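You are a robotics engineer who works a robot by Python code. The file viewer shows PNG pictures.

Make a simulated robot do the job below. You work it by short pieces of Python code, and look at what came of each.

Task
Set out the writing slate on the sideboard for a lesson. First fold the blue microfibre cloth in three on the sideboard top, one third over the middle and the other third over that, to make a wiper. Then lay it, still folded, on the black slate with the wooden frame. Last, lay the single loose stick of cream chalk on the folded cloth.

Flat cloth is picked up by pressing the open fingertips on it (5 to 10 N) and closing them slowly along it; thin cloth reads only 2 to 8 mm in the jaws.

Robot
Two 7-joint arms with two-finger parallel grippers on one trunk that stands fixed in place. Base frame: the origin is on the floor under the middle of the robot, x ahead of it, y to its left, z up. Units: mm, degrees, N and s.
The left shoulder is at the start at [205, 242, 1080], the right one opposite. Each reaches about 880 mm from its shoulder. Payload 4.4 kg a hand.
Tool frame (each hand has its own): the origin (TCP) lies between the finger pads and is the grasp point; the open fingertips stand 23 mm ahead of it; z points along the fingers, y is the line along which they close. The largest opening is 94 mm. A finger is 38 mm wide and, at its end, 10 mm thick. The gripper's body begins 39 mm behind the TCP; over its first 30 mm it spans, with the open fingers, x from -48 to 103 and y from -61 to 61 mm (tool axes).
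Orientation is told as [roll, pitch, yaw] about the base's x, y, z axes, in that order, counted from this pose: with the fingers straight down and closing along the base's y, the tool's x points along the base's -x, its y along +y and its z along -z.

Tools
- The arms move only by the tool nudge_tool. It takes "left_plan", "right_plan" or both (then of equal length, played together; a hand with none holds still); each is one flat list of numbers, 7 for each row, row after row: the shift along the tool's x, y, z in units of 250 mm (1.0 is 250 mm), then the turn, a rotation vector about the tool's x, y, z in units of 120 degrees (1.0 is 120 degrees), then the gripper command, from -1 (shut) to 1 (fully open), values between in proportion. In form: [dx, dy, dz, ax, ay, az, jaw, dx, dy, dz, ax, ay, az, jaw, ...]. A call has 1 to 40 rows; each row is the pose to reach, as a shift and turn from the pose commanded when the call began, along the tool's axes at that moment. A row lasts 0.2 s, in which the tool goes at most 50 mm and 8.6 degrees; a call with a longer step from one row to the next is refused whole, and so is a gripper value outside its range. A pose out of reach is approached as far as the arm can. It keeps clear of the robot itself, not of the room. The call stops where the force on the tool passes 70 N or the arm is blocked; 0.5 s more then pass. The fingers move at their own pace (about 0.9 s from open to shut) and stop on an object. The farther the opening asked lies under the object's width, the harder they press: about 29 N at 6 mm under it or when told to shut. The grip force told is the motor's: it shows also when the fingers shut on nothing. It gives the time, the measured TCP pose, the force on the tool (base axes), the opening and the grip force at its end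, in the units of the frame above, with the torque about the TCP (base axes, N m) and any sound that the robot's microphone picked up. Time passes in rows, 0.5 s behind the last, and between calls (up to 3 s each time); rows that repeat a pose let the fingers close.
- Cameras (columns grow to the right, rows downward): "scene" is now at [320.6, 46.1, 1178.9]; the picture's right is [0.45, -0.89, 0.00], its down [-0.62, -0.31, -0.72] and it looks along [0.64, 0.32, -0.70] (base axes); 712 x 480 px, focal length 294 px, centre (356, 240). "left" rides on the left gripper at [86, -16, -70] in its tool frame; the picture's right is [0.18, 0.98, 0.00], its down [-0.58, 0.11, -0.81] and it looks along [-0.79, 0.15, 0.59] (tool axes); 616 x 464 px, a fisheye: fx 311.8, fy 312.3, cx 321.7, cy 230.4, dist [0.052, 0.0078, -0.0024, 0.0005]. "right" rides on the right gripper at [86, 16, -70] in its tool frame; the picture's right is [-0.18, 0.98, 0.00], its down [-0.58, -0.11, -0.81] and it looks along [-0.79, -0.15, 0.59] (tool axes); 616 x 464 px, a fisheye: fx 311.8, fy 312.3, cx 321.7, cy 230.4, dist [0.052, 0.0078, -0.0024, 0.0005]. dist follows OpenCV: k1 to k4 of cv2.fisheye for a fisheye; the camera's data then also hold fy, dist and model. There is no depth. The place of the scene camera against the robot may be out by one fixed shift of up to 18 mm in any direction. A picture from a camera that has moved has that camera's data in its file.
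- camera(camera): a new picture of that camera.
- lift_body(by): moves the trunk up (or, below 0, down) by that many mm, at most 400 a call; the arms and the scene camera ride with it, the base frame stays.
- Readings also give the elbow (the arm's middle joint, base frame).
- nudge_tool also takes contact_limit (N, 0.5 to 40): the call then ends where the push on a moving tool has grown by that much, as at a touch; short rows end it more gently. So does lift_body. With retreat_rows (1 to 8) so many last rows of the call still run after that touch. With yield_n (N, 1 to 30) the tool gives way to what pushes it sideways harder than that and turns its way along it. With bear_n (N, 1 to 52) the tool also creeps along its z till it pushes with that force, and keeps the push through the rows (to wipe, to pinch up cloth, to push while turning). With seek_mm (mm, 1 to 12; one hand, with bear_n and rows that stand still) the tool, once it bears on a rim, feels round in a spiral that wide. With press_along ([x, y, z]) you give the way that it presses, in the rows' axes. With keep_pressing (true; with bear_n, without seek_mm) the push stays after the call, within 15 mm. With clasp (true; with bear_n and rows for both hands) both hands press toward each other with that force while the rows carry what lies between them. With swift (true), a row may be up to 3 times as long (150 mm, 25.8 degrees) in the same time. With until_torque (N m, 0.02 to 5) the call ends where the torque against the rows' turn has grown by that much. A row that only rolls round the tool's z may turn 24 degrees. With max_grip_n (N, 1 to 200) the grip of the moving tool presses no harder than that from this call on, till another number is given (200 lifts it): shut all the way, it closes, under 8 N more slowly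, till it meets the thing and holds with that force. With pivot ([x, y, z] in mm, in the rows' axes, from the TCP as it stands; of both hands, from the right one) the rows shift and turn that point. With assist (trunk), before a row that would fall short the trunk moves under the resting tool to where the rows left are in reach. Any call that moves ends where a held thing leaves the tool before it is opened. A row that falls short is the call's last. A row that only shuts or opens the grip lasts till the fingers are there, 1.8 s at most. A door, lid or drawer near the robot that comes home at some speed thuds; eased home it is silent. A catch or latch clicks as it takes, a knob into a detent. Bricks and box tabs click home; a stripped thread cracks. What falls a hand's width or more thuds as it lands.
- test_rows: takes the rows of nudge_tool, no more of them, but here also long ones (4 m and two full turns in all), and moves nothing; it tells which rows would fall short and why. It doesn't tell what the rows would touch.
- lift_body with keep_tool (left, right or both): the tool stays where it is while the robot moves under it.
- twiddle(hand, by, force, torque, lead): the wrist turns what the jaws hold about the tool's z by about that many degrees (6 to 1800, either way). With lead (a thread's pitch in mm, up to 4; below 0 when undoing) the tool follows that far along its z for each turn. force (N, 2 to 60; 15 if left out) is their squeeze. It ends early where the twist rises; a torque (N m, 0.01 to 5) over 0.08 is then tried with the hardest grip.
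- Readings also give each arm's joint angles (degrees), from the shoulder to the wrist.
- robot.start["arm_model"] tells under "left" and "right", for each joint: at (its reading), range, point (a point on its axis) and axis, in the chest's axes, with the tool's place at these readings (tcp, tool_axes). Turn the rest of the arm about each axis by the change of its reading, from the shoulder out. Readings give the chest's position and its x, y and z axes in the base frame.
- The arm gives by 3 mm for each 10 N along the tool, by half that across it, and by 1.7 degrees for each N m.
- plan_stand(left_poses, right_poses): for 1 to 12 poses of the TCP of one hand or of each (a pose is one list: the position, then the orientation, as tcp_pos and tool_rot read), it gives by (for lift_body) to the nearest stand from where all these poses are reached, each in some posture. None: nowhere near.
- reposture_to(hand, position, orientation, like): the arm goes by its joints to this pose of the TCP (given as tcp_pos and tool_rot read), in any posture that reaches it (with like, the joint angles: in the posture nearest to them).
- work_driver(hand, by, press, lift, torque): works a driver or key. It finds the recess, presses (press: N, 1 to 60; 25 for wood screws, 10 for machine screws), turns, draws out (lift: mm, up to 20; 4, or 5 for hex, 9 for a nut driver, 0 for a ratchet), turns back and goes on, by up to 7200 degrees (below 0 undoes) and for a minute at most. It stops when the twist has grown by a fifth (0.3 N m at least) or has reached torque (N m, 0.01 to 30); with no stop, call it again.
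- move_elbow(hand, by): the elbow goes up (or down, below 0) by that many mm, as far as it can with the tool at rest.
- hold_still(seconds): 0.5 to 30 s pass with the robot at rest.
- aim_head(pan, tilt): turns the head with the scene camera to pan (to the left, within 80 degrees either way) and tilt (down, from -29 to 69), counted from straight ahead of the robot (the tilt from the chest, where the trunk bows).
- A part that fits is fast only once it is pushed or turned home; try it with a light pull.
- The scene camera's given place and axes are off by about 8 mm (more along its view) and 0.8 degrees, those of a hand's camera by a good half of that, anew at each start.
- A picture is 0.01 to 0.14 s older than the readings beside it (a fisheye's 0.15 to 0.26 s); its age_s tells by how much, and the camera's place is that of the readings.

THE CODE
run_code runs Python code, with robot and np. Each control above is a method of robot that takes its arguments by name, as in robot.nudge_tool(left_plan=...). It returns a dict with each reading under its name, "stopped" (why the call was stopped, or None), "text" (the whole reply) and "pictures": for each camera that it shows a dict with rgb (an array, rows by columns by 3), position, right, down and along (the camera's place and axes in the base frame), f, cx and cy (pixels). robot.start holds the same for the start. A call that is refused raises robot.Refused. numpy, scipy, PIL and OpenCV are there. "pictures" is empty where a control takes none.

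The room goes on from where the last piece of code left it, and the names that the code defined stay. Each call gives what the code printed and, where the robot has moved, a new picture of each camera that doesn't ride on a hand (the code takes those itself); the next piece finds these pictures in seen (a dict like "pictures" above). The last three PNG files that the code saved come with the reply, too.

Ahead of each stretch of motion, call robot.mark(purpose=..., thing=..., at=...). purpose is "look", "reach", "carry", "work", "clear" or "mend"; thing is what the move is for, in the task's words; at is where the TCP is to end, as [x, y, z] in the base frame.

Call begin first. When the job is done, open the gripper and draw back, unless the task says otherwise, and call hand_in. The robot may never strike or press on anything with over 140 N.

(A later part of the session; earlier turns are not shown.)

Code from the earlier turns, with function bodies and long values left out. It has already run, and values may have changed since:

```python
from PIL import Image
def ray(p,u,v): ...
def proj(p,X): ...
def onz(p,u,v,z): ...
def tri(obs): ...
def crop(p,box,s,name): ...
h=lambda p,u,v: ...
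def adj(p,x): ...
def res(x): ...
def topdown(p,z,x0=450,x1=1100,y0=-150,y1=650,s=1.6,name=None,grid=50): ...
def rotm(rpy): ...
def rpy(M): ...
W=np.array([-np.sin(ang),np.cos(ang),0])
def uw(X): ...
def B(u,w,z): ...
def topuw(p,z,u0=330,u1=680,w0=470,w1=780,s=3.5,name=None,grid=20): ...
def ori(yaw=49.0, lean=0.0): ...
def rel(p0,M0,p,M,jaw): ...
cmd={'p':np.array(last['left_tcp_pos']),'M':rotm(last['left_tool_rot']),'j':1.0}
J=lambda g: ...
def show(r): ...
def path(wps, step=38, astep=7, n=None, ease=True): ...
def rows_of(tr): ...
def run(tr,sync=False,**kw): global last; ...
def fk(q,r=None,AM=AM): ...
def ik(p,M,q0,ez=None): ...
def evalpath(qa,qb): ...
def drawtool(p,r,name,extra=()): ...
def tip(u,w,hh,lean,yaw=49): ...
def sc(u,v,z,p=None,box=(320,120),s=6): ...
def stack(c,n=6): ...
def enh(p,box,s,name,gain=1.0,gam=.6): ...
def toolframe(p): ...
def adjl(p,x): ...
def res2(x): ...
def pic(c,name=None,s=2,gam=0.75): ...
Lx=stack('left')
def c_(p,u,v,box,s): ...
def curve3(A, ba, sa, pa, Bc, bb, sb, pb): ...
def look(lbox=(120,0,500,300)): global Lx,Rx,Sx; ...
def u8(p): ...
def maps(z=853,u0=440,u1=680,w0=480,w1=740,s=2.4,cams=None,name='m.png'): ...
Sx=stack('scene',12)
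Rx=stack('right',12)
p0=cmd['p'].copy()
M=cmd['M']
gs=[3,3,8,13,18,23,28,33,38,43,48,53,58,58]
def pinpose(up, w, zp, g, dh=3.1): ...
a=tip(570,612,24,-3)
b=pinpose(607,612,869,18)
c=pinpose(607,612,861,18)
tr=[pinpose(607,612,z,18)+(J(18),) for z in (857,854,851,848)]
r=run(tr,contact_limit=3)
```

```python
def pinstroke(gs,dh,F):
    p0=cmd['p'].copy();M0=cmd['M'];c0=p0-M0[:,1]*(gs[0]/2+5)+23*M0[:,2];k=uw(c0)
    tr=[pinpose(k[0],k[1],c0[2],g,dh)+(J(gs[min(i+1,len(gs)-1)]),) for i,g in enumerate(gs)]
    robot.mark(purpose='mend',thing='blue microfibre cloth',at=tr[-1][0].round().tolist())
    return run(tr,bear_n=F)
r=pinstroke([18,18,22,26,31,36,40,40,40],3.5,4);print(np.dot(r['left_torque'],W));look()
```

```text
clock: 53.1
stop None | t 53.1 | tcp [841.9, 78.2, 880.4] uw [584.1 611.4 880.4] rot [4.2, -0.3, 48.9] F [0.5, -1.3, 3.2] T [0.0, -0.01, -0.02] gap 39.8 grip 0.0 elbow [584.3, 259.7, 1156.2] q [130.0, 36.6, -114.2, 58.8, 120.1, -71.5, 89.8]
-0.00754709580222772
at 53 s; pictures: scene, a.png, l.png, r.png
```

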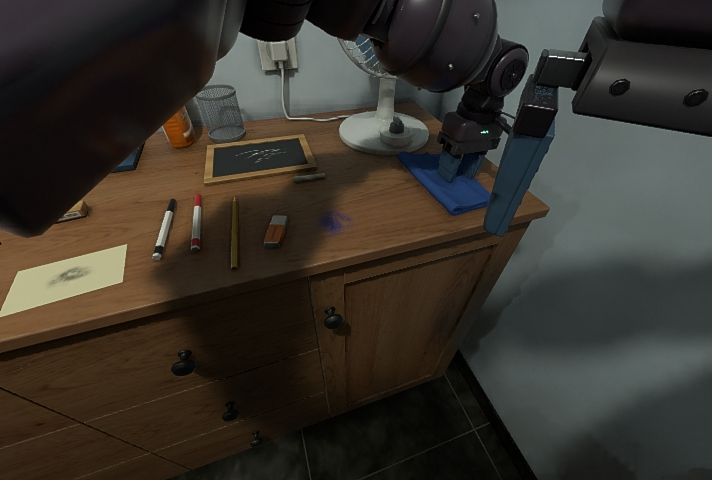

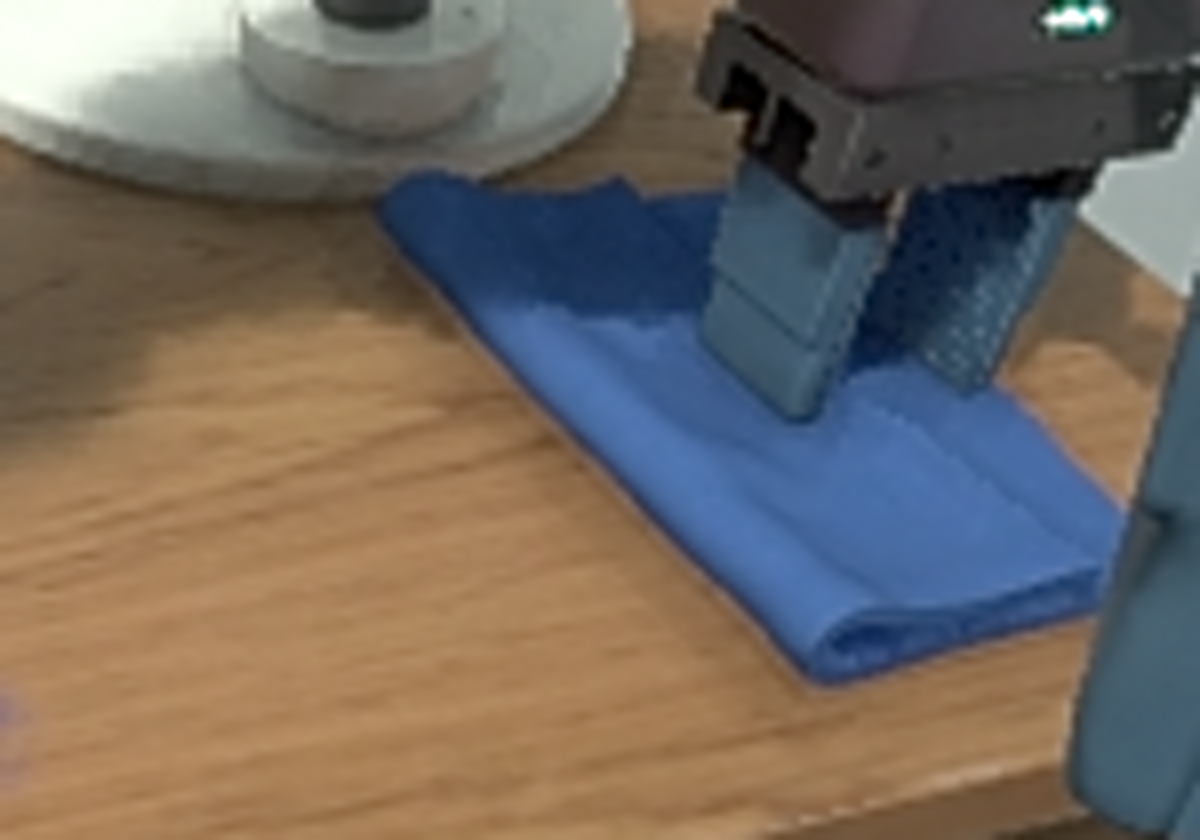

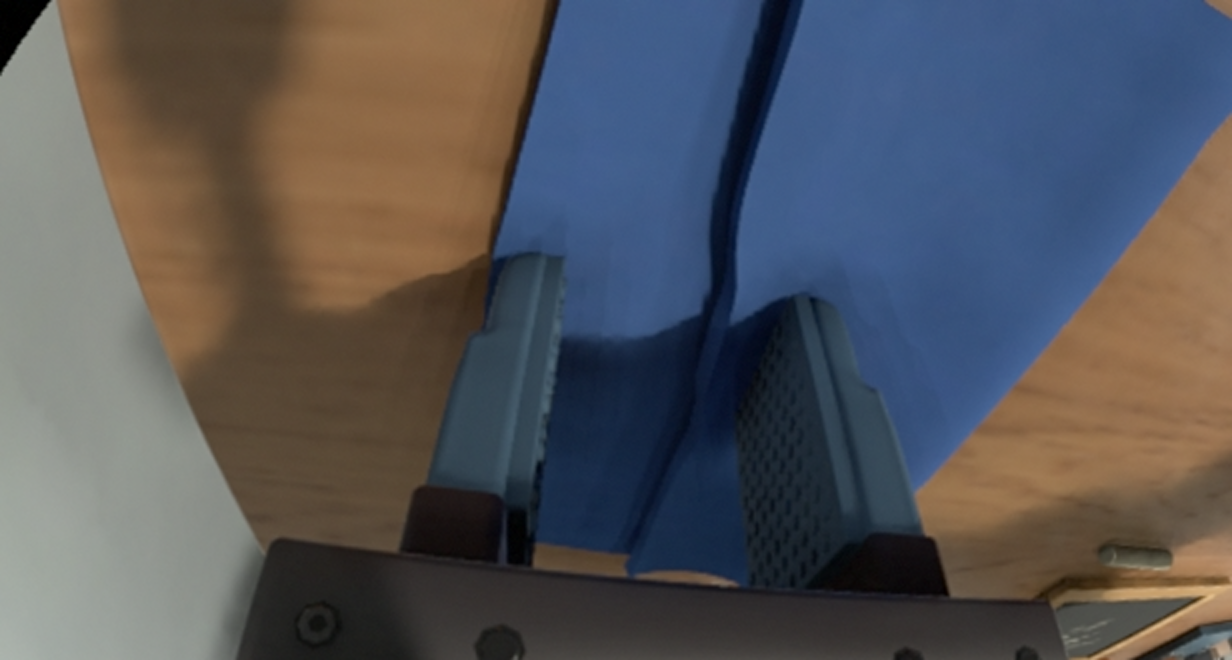

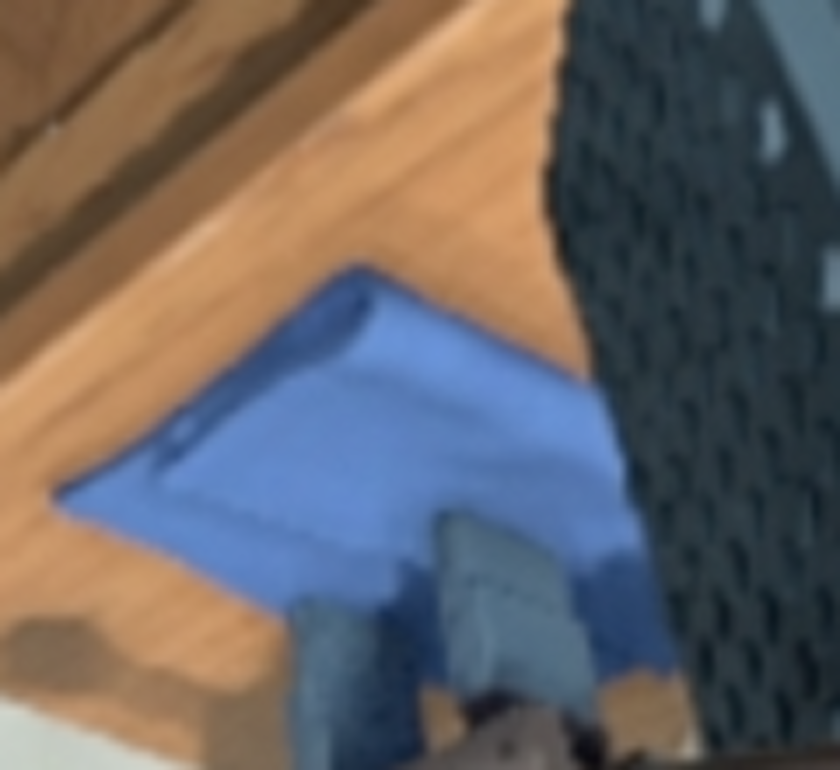

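```python
r=pinstroke([40,42,47,52,57,62,67,71,71,71],3.5,4);look()
a=topuw(u8(Lx),858,460,650,520,740,3);b=topuw(u8(Sx),856,460,650,500,720,3);c=topuw(u8(Rx),856,460,650,500,720,3)
Image.fromarray(np.hstack([a,b,c])).save('r.png')
```

```text
clock: 55.4
stop None | t 55.4 | tcp [828.6, 89.9, 878.8] uw [566.4 611.5 878.8] rot [2.3, 0.0, 49.0] F [0.8, -1.5, 3.5] T [-0.04, -0.02, 0.0] gap 70.2 grip 0.1 elbow [582.4, 286.3, 1170.1] q [130.7, 40.5, -114.2, 65.5, 118.6, -68.1, 92.2]
at 55 s; pictures: scene, a.png, l.png, r.png
```

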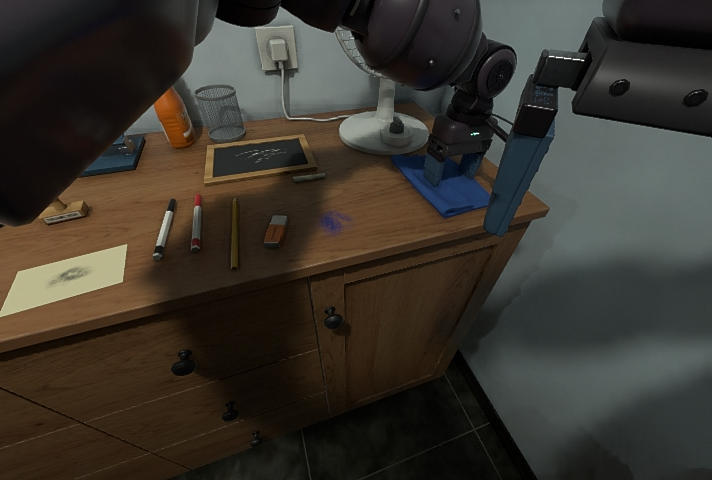

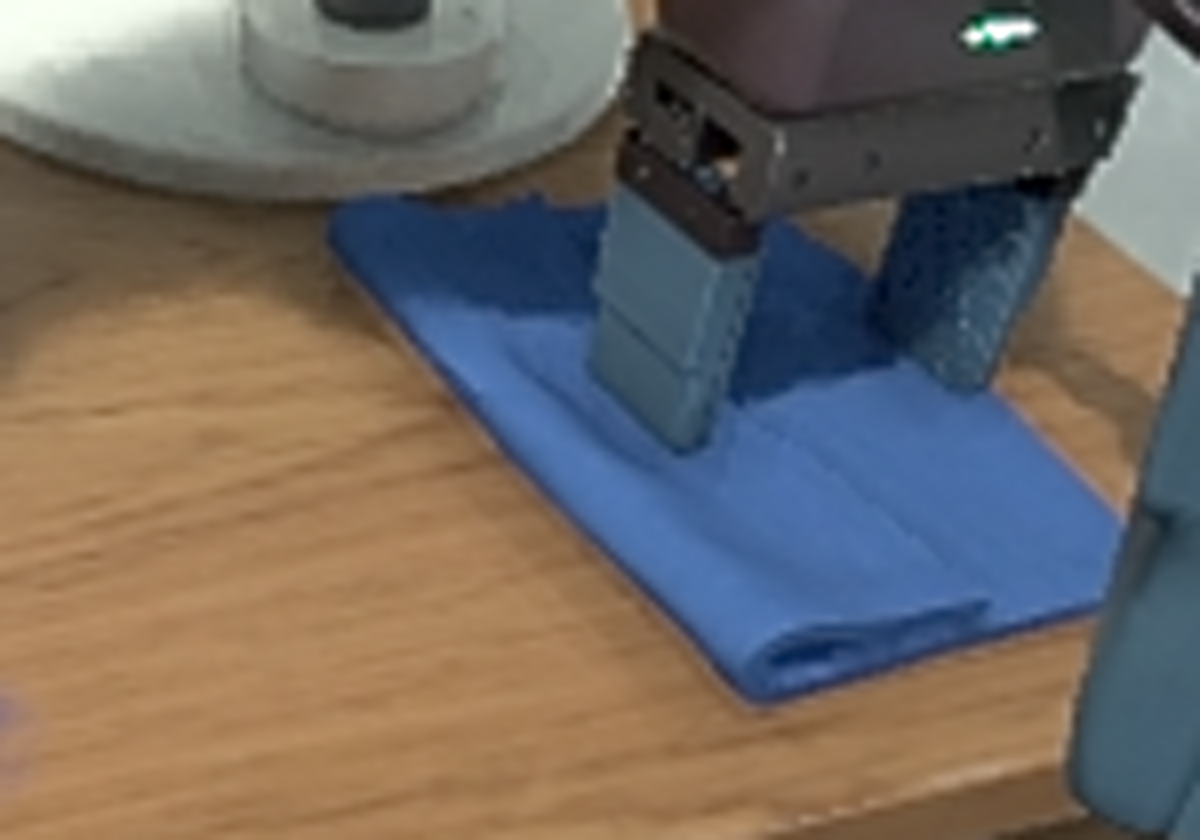

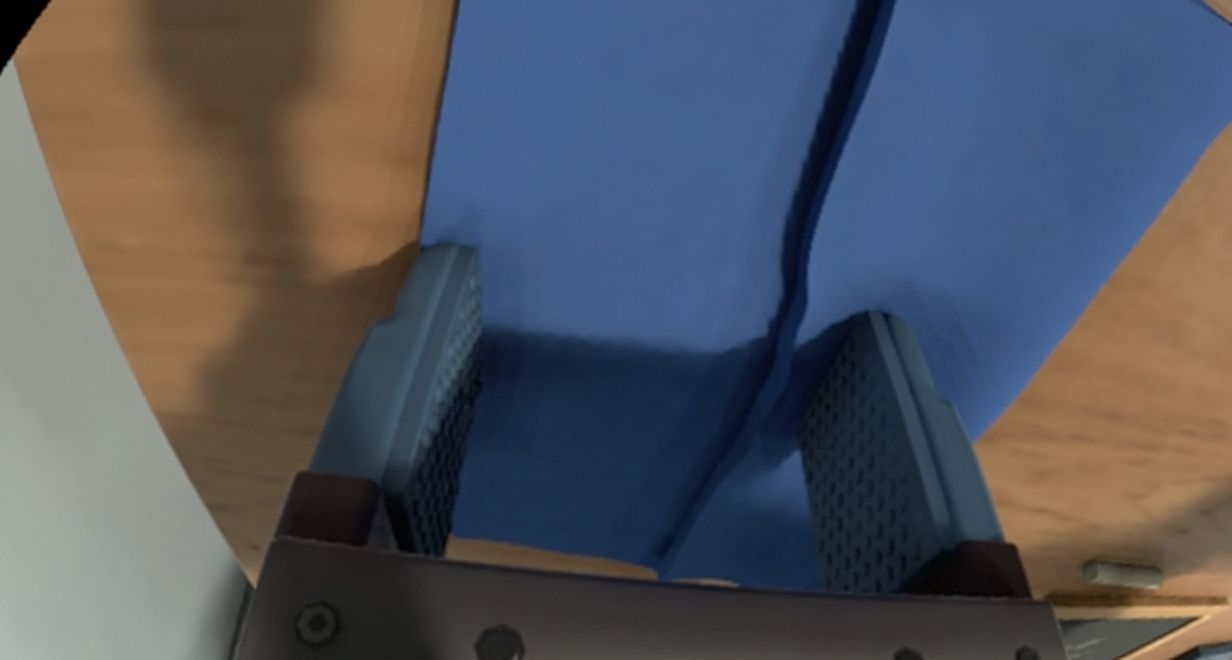

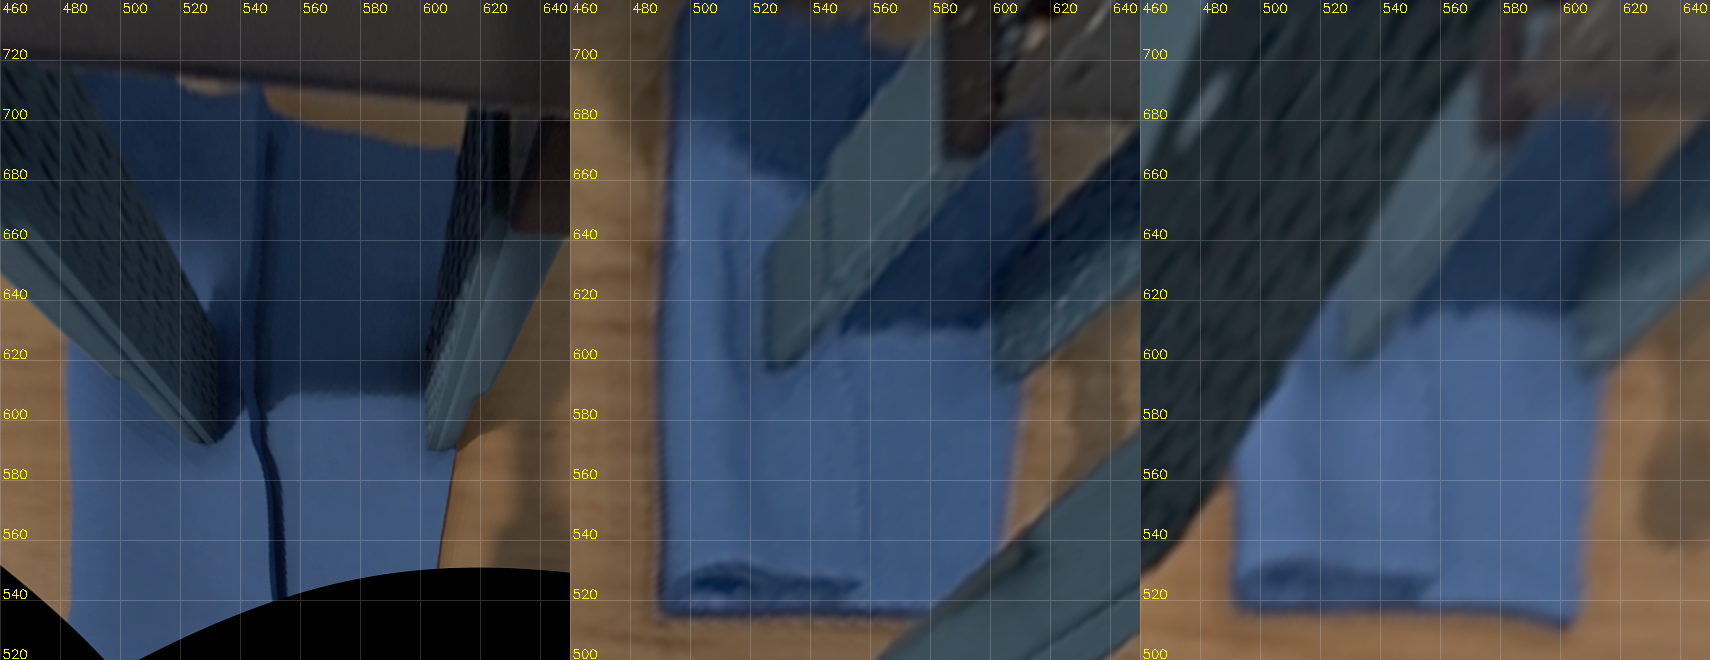

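```python
r=pinstroke([71,73,77,81,81,81],3.5,4);look()
def maps3(z=856,name='r.png',u0=460,u1=650):
    a=topuw(u8(Lx),z+2,u0,u1,505,735,3);b=topuw(u8(Sx),z,u0,u1,505,735,3);c=topuw(u8(Rx),z,u0,u1,505,735,3)
    Image.fromarray(np.hstack([a,b,c])).save(name)
maps3()
```

```text
clock: 56.8
stop None | t 56.8 | tcp [826.0, 93.6, 879.0] uw [562.  612.5 879. ] rot [2.3, 0.1, 49.1] F [0.5, -1.3, 4.0] T [0.02, -0.01, -0.01] gap 80.7 grip 0.0 elbow [581.6, 291.2, 1169.4] q [131.0, 41.4, -114.3, 67.1, 118.2, -67.6, 92.9]
at 57 s; pictures: scene, a.png, l.png, r.png
```

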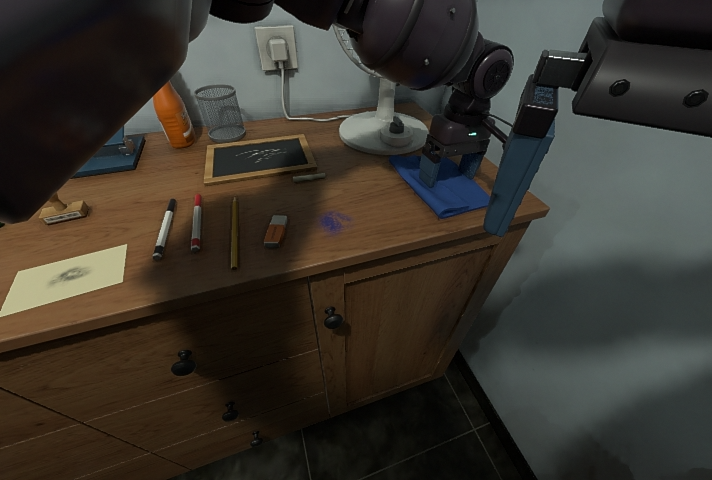

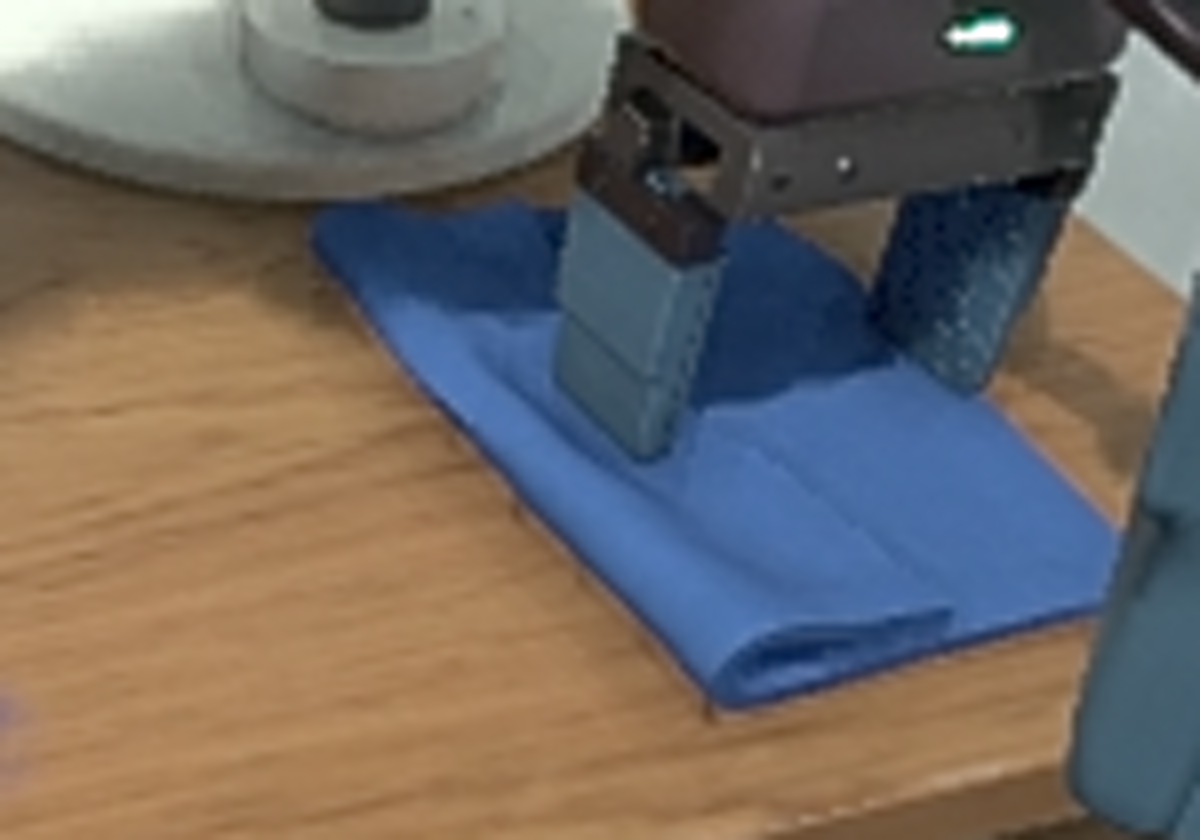

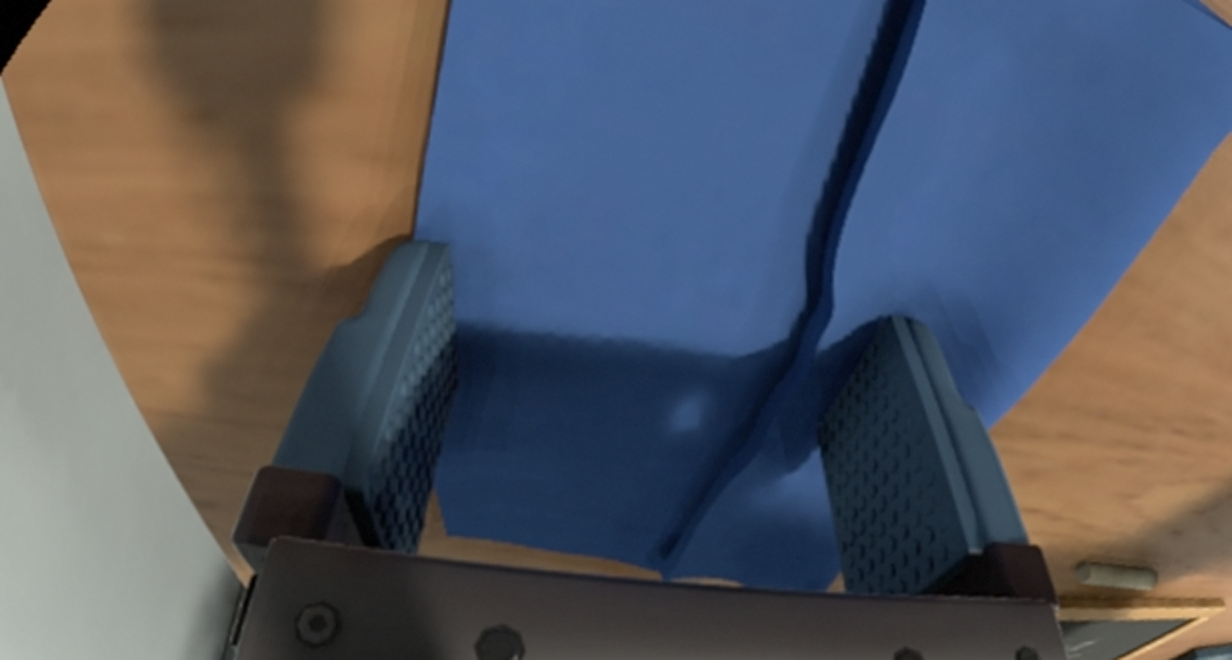

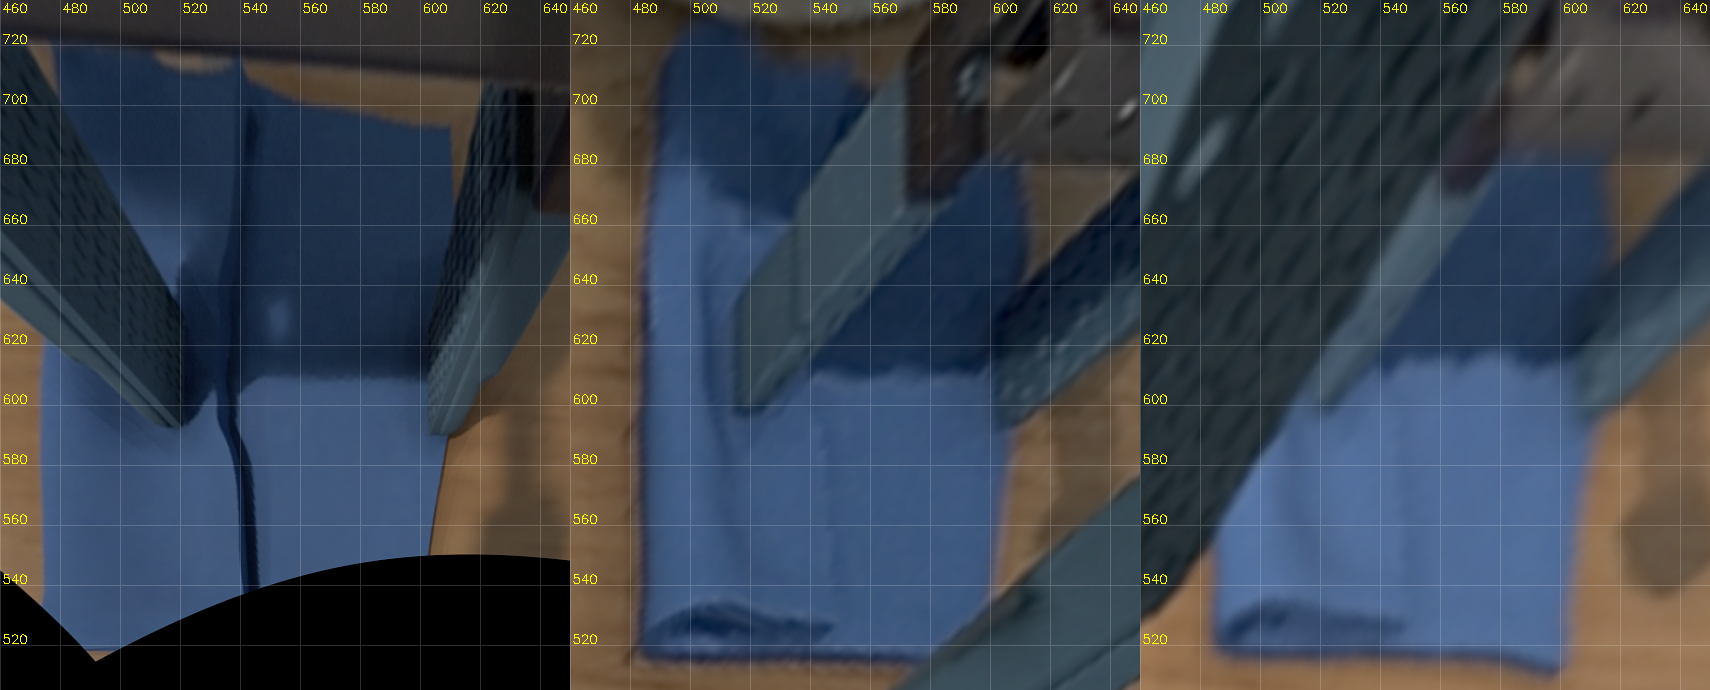

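```python
import time,os
print(os.cpu_count())
src=r'''
import numpy as np
from PIL import Image,ImageDraw
class Cloth:
    # x: across the fold (0 = free edge), y: along the edge, z up
    def __init__(s,N=9,Lg=13.,L=191.,alt=False,mu=0.6,floor=None):
        s.N=N;d=s.d=L/(N-1);i,j=np.meshgrid(range(N),range(N),indexing='ij')
        s.X0=np.stack([i.ravel()*d,j.ravel()*d-L/2,0*i.ravel()],1).astype(float);s.X=s.X0.copy();s.V=0*s.X
        T=[]
        for a in range(N-1):
            for b in range(N-1):
                p,q,r,t=a*N+b,(a+1)*N+b,(a+1)*N+b+1,a*N+b+1
                T+=[(p,q,t),(q,r,t)] if (alt and (a+b)%2) else [(p,q,r),(p,r,t)]
        s.T=np.array(T);E={}
        for t in T:
            for k in range(3):E.setdefault(tuple(sorted((t[k],t[(k+1)%3]))),[]).append(t[(k+2)%3])
        e=np.array(list(E));n=N*N
        s.D=np.zeros((len(e),n));s.D[range(len(e)),e[:,0]]=1;s.D[range(len(e)),e[:,1]]=-1
        s.l0=np.linalg.norm(s.D@s.X0,axis=1)
        s.m=np.bincount(s.T.ravel(),minlength=n)/6.;s.m=np.maximum(s.m,.4)
        Q=np.zeros((n,n));cot=lambda u,v:(u@v)/np.linalg.norm(np.cross(u,v))
        for (a,b),o in E.items():
            if len(o)<2:continue
            x0,x1,x2,x3=s.X0[[a,b,o[0],o[1]]];e0=x1-x0
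            c1,c2,c3,c4=cot(e0,x2-x0),cot(e0,x3-x0),cot(-e0,x2-x1),cot(-e0,x3-x1)
            K=np.array([c3+c4,c1+c2,-c1-c3,-c2-c4]);ix=[a,b,o[0],o[1]]
            Q[np.ix_(ix,ix)]+=np.outer(K,K)/(d*d)
        s.Q=Q*9810*Lg**3/(d*d);s.mu=mu;s.floor=floor;s.k=2.5e5
    def run(s,T,A=None,tgt=None,damp=6.,dt=3e-4):
        n=int(T/dt);X,V=s.X,s.V;m=s.m[:,None]
        for it in range(n):
            e=s.D@X;l=np.sqrt((e*e).sum(1));u=e/l[:,None]
            f=s.k*(l-s.l0)+60*((s.D@V)*u).sum(1)
            F=-s.D.T@(f[:,None]*u)-s.Q@X
            if A is not None:F+=A.T@(8e5*(tgt((it+1)/n)-A@X)-200*(A@V))
            V+=dt*F/m;V[:,2]-=9810*dt;V*=1-damp*dt
            fl=0. if s.floor is None else s.floor(s,X)
            dv=np.maximum(0,np.minimum((fl-X[:,2])/dt,60)-V[:,2]);V[:,2]+=dv
            vt=np.hypot(V[:,0],V[:,1])+1e-9;V[:,:2]*=np.maximum(0,1-s.mu*dv/vt)[:,None]
            X+=dt*V
    def bary(s,P):
        A=np.zeros((len(P),s.N**2))
        for k,p in enumerate(P):
            for t in s.T:
                M=np.vstack([s.X0[t,:2].T,np.ones(3)]);b=np.linalg.solve(M,[p[0],p[1],1])
                if b.min()>-1e-6:A[k,t]=b;break
        return A
    def draw(s,label=''):
        im=Image.new('RGB',(330,330),'white');d=ImageDraw.Draw(im)
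        X=s.X;P=np.stack([40+X[:,0]*1.3,130-X[:,1]*1.2],1)
        for t in s.T[np.argsort(X[s.T,2].mean(1))]:
            nn=np.cross(X[t[1]]-X[t[0]],X[t[2]]-X[t[0]]);nz=nn[2]/np.linalg.norm(nn);c=int(110+140*abs(nz))
            d.polygon([tuple(P[k]) for k in t],fill=(70,90,c) if nz>0 else (c,120,60),outline=(0,0,0))
        for j,c in((0,'red'),(s.N//2,'black'),(s.N-1,'green')):
            d.line([(40+x*1.3,325-z*1.3) for x,y,z in X[j::s.N]],fill=c,width=2)
        d.text((2,2),label,fill='black');return np.array(im)
def Ry(a):
    a=np.radians(a);return np.array([[np.cos(a),0,np.sin(a)],[0,1,0],[-np.sin(a),0,np.cos(a)]])
def carry(c,A,loc,a,b,T):
    a=np.array(a,float);b=np.array(b,float)
    def f(t):
        p=a+(b-a)*t;return loc@Ry(p[2]).T+[p[0],0,p[1]]
    c.run(T,A,f)
def perp(c,g0=3,g1=41):
    P=[(x,y) for x in(g0,g1) for y in(-18,0,18)];A=c.bary(P);a=A@c.X
    mid=(abs(c.X0[:,0]-(g0+g1)/2)<c.d*.6);c.X[mid,2]+=3
    b=a.copy();b[:3,0]=g1-6;c.run(.5,A,lambda t:a+(b-a)*t)
    P+=[((g0+g1)/2,y) for y in(-18,0,18)];A=c.bary(P);loc=A@c.X-[g1-3,0,0];loc[6:,0]=0
    return A,loc,(g1-3,0,0)
def par(c,ov=12,hg=22):
    P=[(x,y) for y in(-hg,hg) for x in(0.01,ov)];A=c.bary(P);a=A@c.X
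    mid=(abs(c.X0[:,1])<c.d*.6)&(c.X0[:,0]<50);c.X[mid,2]+=3
    b=a.copy();b[:,1]=np.sign(b[:,1])*3.5;c.run(.5,A,lambda t:a+(b-a)*t)
    P+=[(x,0) for x in(0.01,ov)];A=c.bary(P);loc=A@c.X-[ov/2,0,0];loc[4:,1]=0
    return A,loc,(ov/2,0,0)
'''
open('clothsim.py','w').write(src)
import importlib,clothsim as cs;importlib.reload(cs)
t0=time.time();rowsI=[]
for N,Lg,alt in[(9,13,False),(11,13,False),(9,18,True)]:
    c=cs.Cloth(N,Lg,alt=alt,floor=lambda s,X:np.where((s.X0[:,0]<70)&(X[:,0]>75),4.,0.));A,loc,p=cs.perp(c);ims=[c.draw('pinch %d %d'%(N,Lg))]
    for q in[(73,39,10),(98,35,45),(95,16,45),(122,21,45)]:
        cs.carry(c,A,loc,p,q,.5);cs.carry(c,A,loc,q,q,.15);p=q;ims.append(c.draw(str(q)))
    rowsI.append(np.hstack(ims))
Image.fromarray(np.vstack(rowsI)).save('sim.png');print(time.time()-t0)
```

```text
2
8.371039390563965
at 57 s; pictures: sim.png
```

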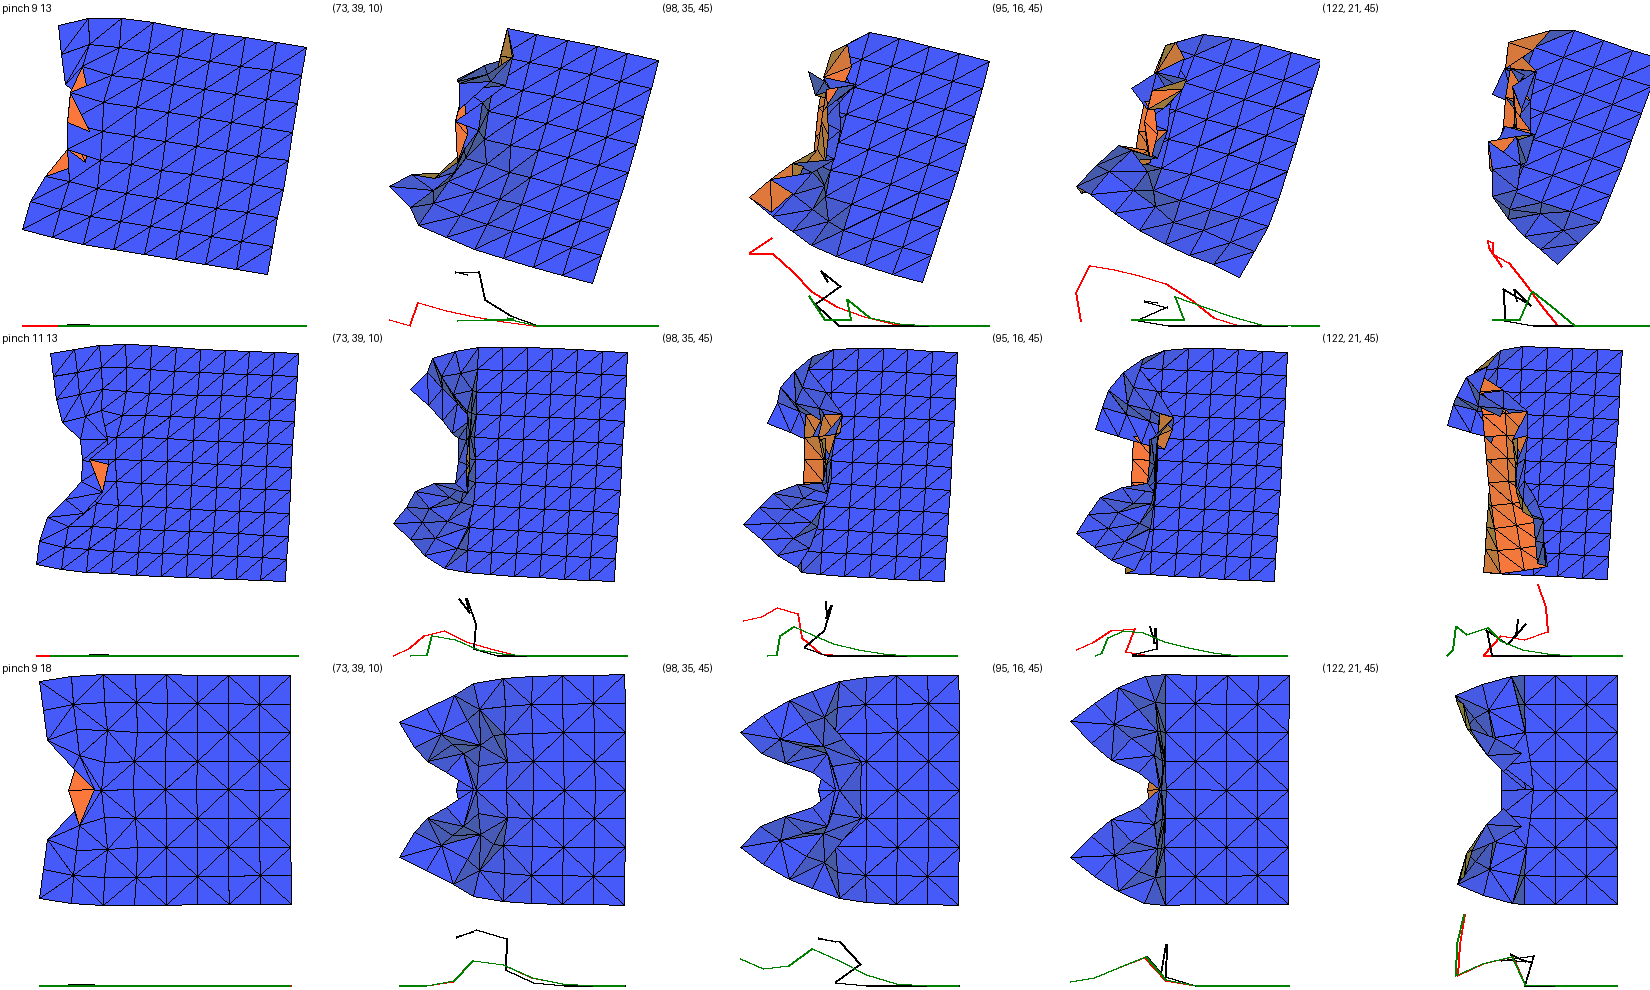

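```python
src2=src.replace("floor=None):","floor=None,sh=1.):").replace("s.k=2.5e5","s.k=2.5e5*np.where(s.l0>d*1.2,sh,1.)")
src2=src2[:src2.index('def perp')]+r'''
def perp(c,g0=3,g1=41):
    H=(g1-g0)/2;ys=(-18,0,18)
    P=[(x,y) for x in(g0,g1,g0+H) for y in ys];A=c.bary(P);a=A@c.X
    def f(t):
        b=a.copy();w=H+(3-H)*t;b[:3,0]=g1-2*w;b[6:,0]=g1-w;b[6:,2]=.85*np.sqrt(H*H-w*w);return b
    c.run(.5,A,f);loc=f(1)-[g1-3,0,0]
    return A,loc,(g1-3,0,0)
def par(c,ov=12,hg=22,y0=0):
    P=[(x,y0+y) for y in(-hg,hg,0) for x in(0.01,ov)];A=c.bary(P);a=A@c.X
    def f(t):
        b=a.copy();w=hg+(3.5-hg)*t;b[:2,1]=y0-w;b[2:4,1]=y0+w;b[4:,2]=.85*np.sqrt(hg*hg-w*w);return b
    c.run(.5,A,f);loc=f(1)-[ov/2,0,0]
    return A,loc,(ov/2,0,0)
'''
open('clothsim.py','w').write(src2);importlib.reload(cs)
fl1=lambda s,X:np.where((s.X0[:,0]<70)&(X[:,0]>75),4.,0.)
rowsI=[]
for N,Lg,alt,sh in[(9,16,False,.01),(11,16,False,.01),(11,20,False,.1),(13,18,False,.02)]:
    c=cs.Cloth(N,Lg,alt=alt,floor=fl1,sh=sh);A,loc,p=cs.perp(c);ims=[c.draw('pinch %d %d %g'%(N,Lg,sh))]
    for q in[(73,39,10),(98,35,45),(95,16,45),(122,21,45)]:
        cs.carry(c,A,loc,p,q,.5);cs.carry(c,A,loc,q,q,.15);p=q;ims.append(c.draw(str(q)))
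    rowsI.append(np.hstack(ims))
Image.fromarray(np.vstack(rowsI)).save('sim.png')
```

```text
Traceback (most recent call last):
  File "code38", line 18, in <module>
    open('clothsim.py','w').write(src2);importlib.reload(cs)
                                        ~~~~~~~~~~~~~~~~^^^^
ImportError: module clothsim not in sys.modules
at 57 s; pictures: none, as the robot has not moved
```

```python
import types
def loadsim(t):
    d={};exec(t,d);return types.SimpleNamespace(**d)
cs=loadsim(src2)
fl1=lambda s,X:np.where((s.X0[:,0]<70)&(X[:,0]>75),4.,0.)
rowsI=[]
for N,Lg,alt,sh in[(9,16,False,.01),(11,16,False,.01),(11,20,False,.1),(13,18,False,.02)]:
    c=cs.Cloth(N,Lg,alt=alt,floor=fl1,sh=sh);A,loc,p=cs.perp(c);ims=[c.draw('pinch %d %d %g'%(N,Lg,sh))]
    for q in[(73,39,10),(98,35,45),(95,16,45),(122,21,45)]:
        cs.carry(c,A,loc,p,q,.5);cs.carry(c,A,loc,q,q,.15);p=q;ims.append(c.draw(str(q)))
    rowsI.append(np.hstack(ims))
Image.fromarray(np.vstack(rowsI)).save('sim.png')
```

```text
at 57 s; pictures: sim.png
```

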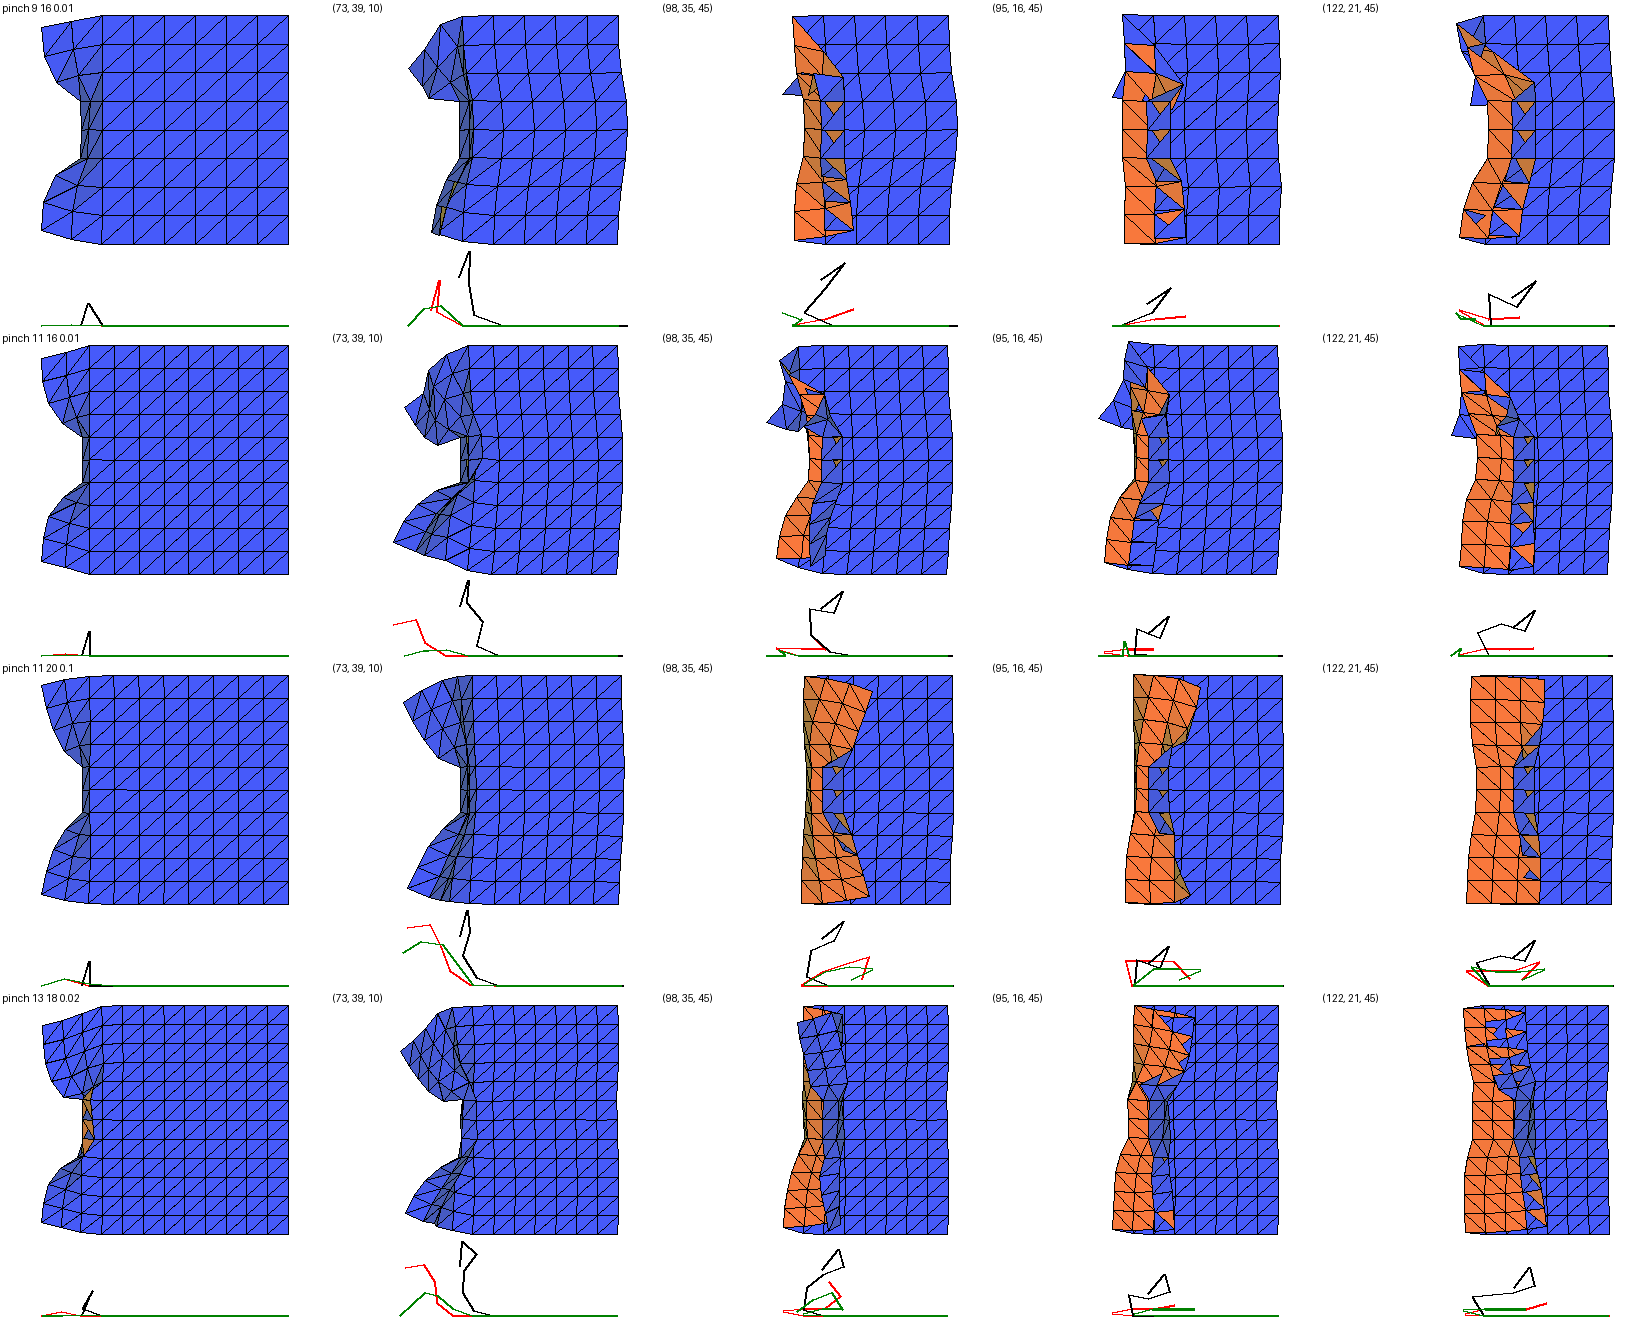

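```python
src3=src2.replace("Q=np.zeros((n,n));cot","s.H=np.array([[o[0],o[1],a,b] for (a,b),o in E.items() if len(o)==2]);s.kb=9810*Lg**3/(d*d);s.th=np.zeros(len(s.H));s.S=np.zeros((n,4*len(s.H)));s.S[s.H.T.ravel(),range(4*len(s.H))]=1;s.w=(np.linalg.norm(s.X0[s.H[:,2]]-s.X0[s.H[:,3]],axis=1)/d)**2\n        Q=np.zeros((n,n));cot")
src3=src3.replace("-s.Q@X","+s.bend(X)").replace("    def bary(",r'''    def bend(s,X):
        x1,x2,x3,x4=X[s.H.T];E=x4-x3;a,b,c,d=x1-x3,x1-x4,x2-x4,x2-x3
        N1=cr(a,b);N2=cr(c,d);q1=dt_(N1,N1)+1e-3;q2=dt_(N2,N2)+1e-3;le=np.sqrt(dt_(E,E))
        th=np.arctan2(dt_(cr(N1,N2),E)/le,dt_(N1,N2));th+=2*np.pi*np.round((s.th-th)/(2*np.pi));s.th=th
        g=-s.kb*s.w*(th+6*np.sign(th)*np.maximum(0,abs(th)-2.9))
        n1=N1*(g/q1)[:,None];n2=N2*(g/q2)[:,None]
        U=np.concatenate([n1*le[:,None],n2*le[:,None],n1*(dt_(b,E)/le)[:,None]+n2*(dt_(c,E)/le)[:,None],-n1*(dt_(a,E)/le)[:,None]-n2*(dt_(d,E)/le)[:,None]])
        return -(s.S@U)
    def bary(''')+r'''
def cr(a,b): return a[:,[1,2,0]]*b[:,[2,0,1]]-a[:,[2,0,1]]*b[:,[1,2,0]]
def dt_(a,b): return np.einsum('ij,ij->i',a,b)
'''
cs=loadsim(src3)
c=cs.Cloth(5,13);c.X[12,2]=2;print(c.bend(c.X)[12])
if c.bend(c.X)[12,2]>0:
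    src3=src3.replace("return -(s.S@U)","return s.S@U");cs=loadsim(src3)
t0=time.time();rowsI=[]
for N,Lg,alt,sh in[(9,11,False,.03),(9,15,False,.03),(11,11,False,.03),(11,14,False,.03)]:
    c=cs.Cloth(N,Lg,alt=alt,floor=fl1,sh=sh);A,loc,p=cs.perp(c);ims=[c.draw('pinch %d %d %g'%(N,Lg,sh))]
    for q in[(73,39,10),(98,35,45),(95,16,45),(122,21,45)]:
        cs.carry(c,A,loc,p,q,.4);cs.carry(c,A,loc,q,q,.1);p=q;ims.append(c.draw(str(q)))
    c.run(.4);ims.append(c.draw('free'))
    rowsI.append(np.hstack(ims))
Image.fromarray(np.vstack(rowsI)).save('sim.png');print(time.time()-t0)
```

```text
[  -0.    -0.  -198.2]
22.232799768447876
at 57 s; pictures: sim.png
```

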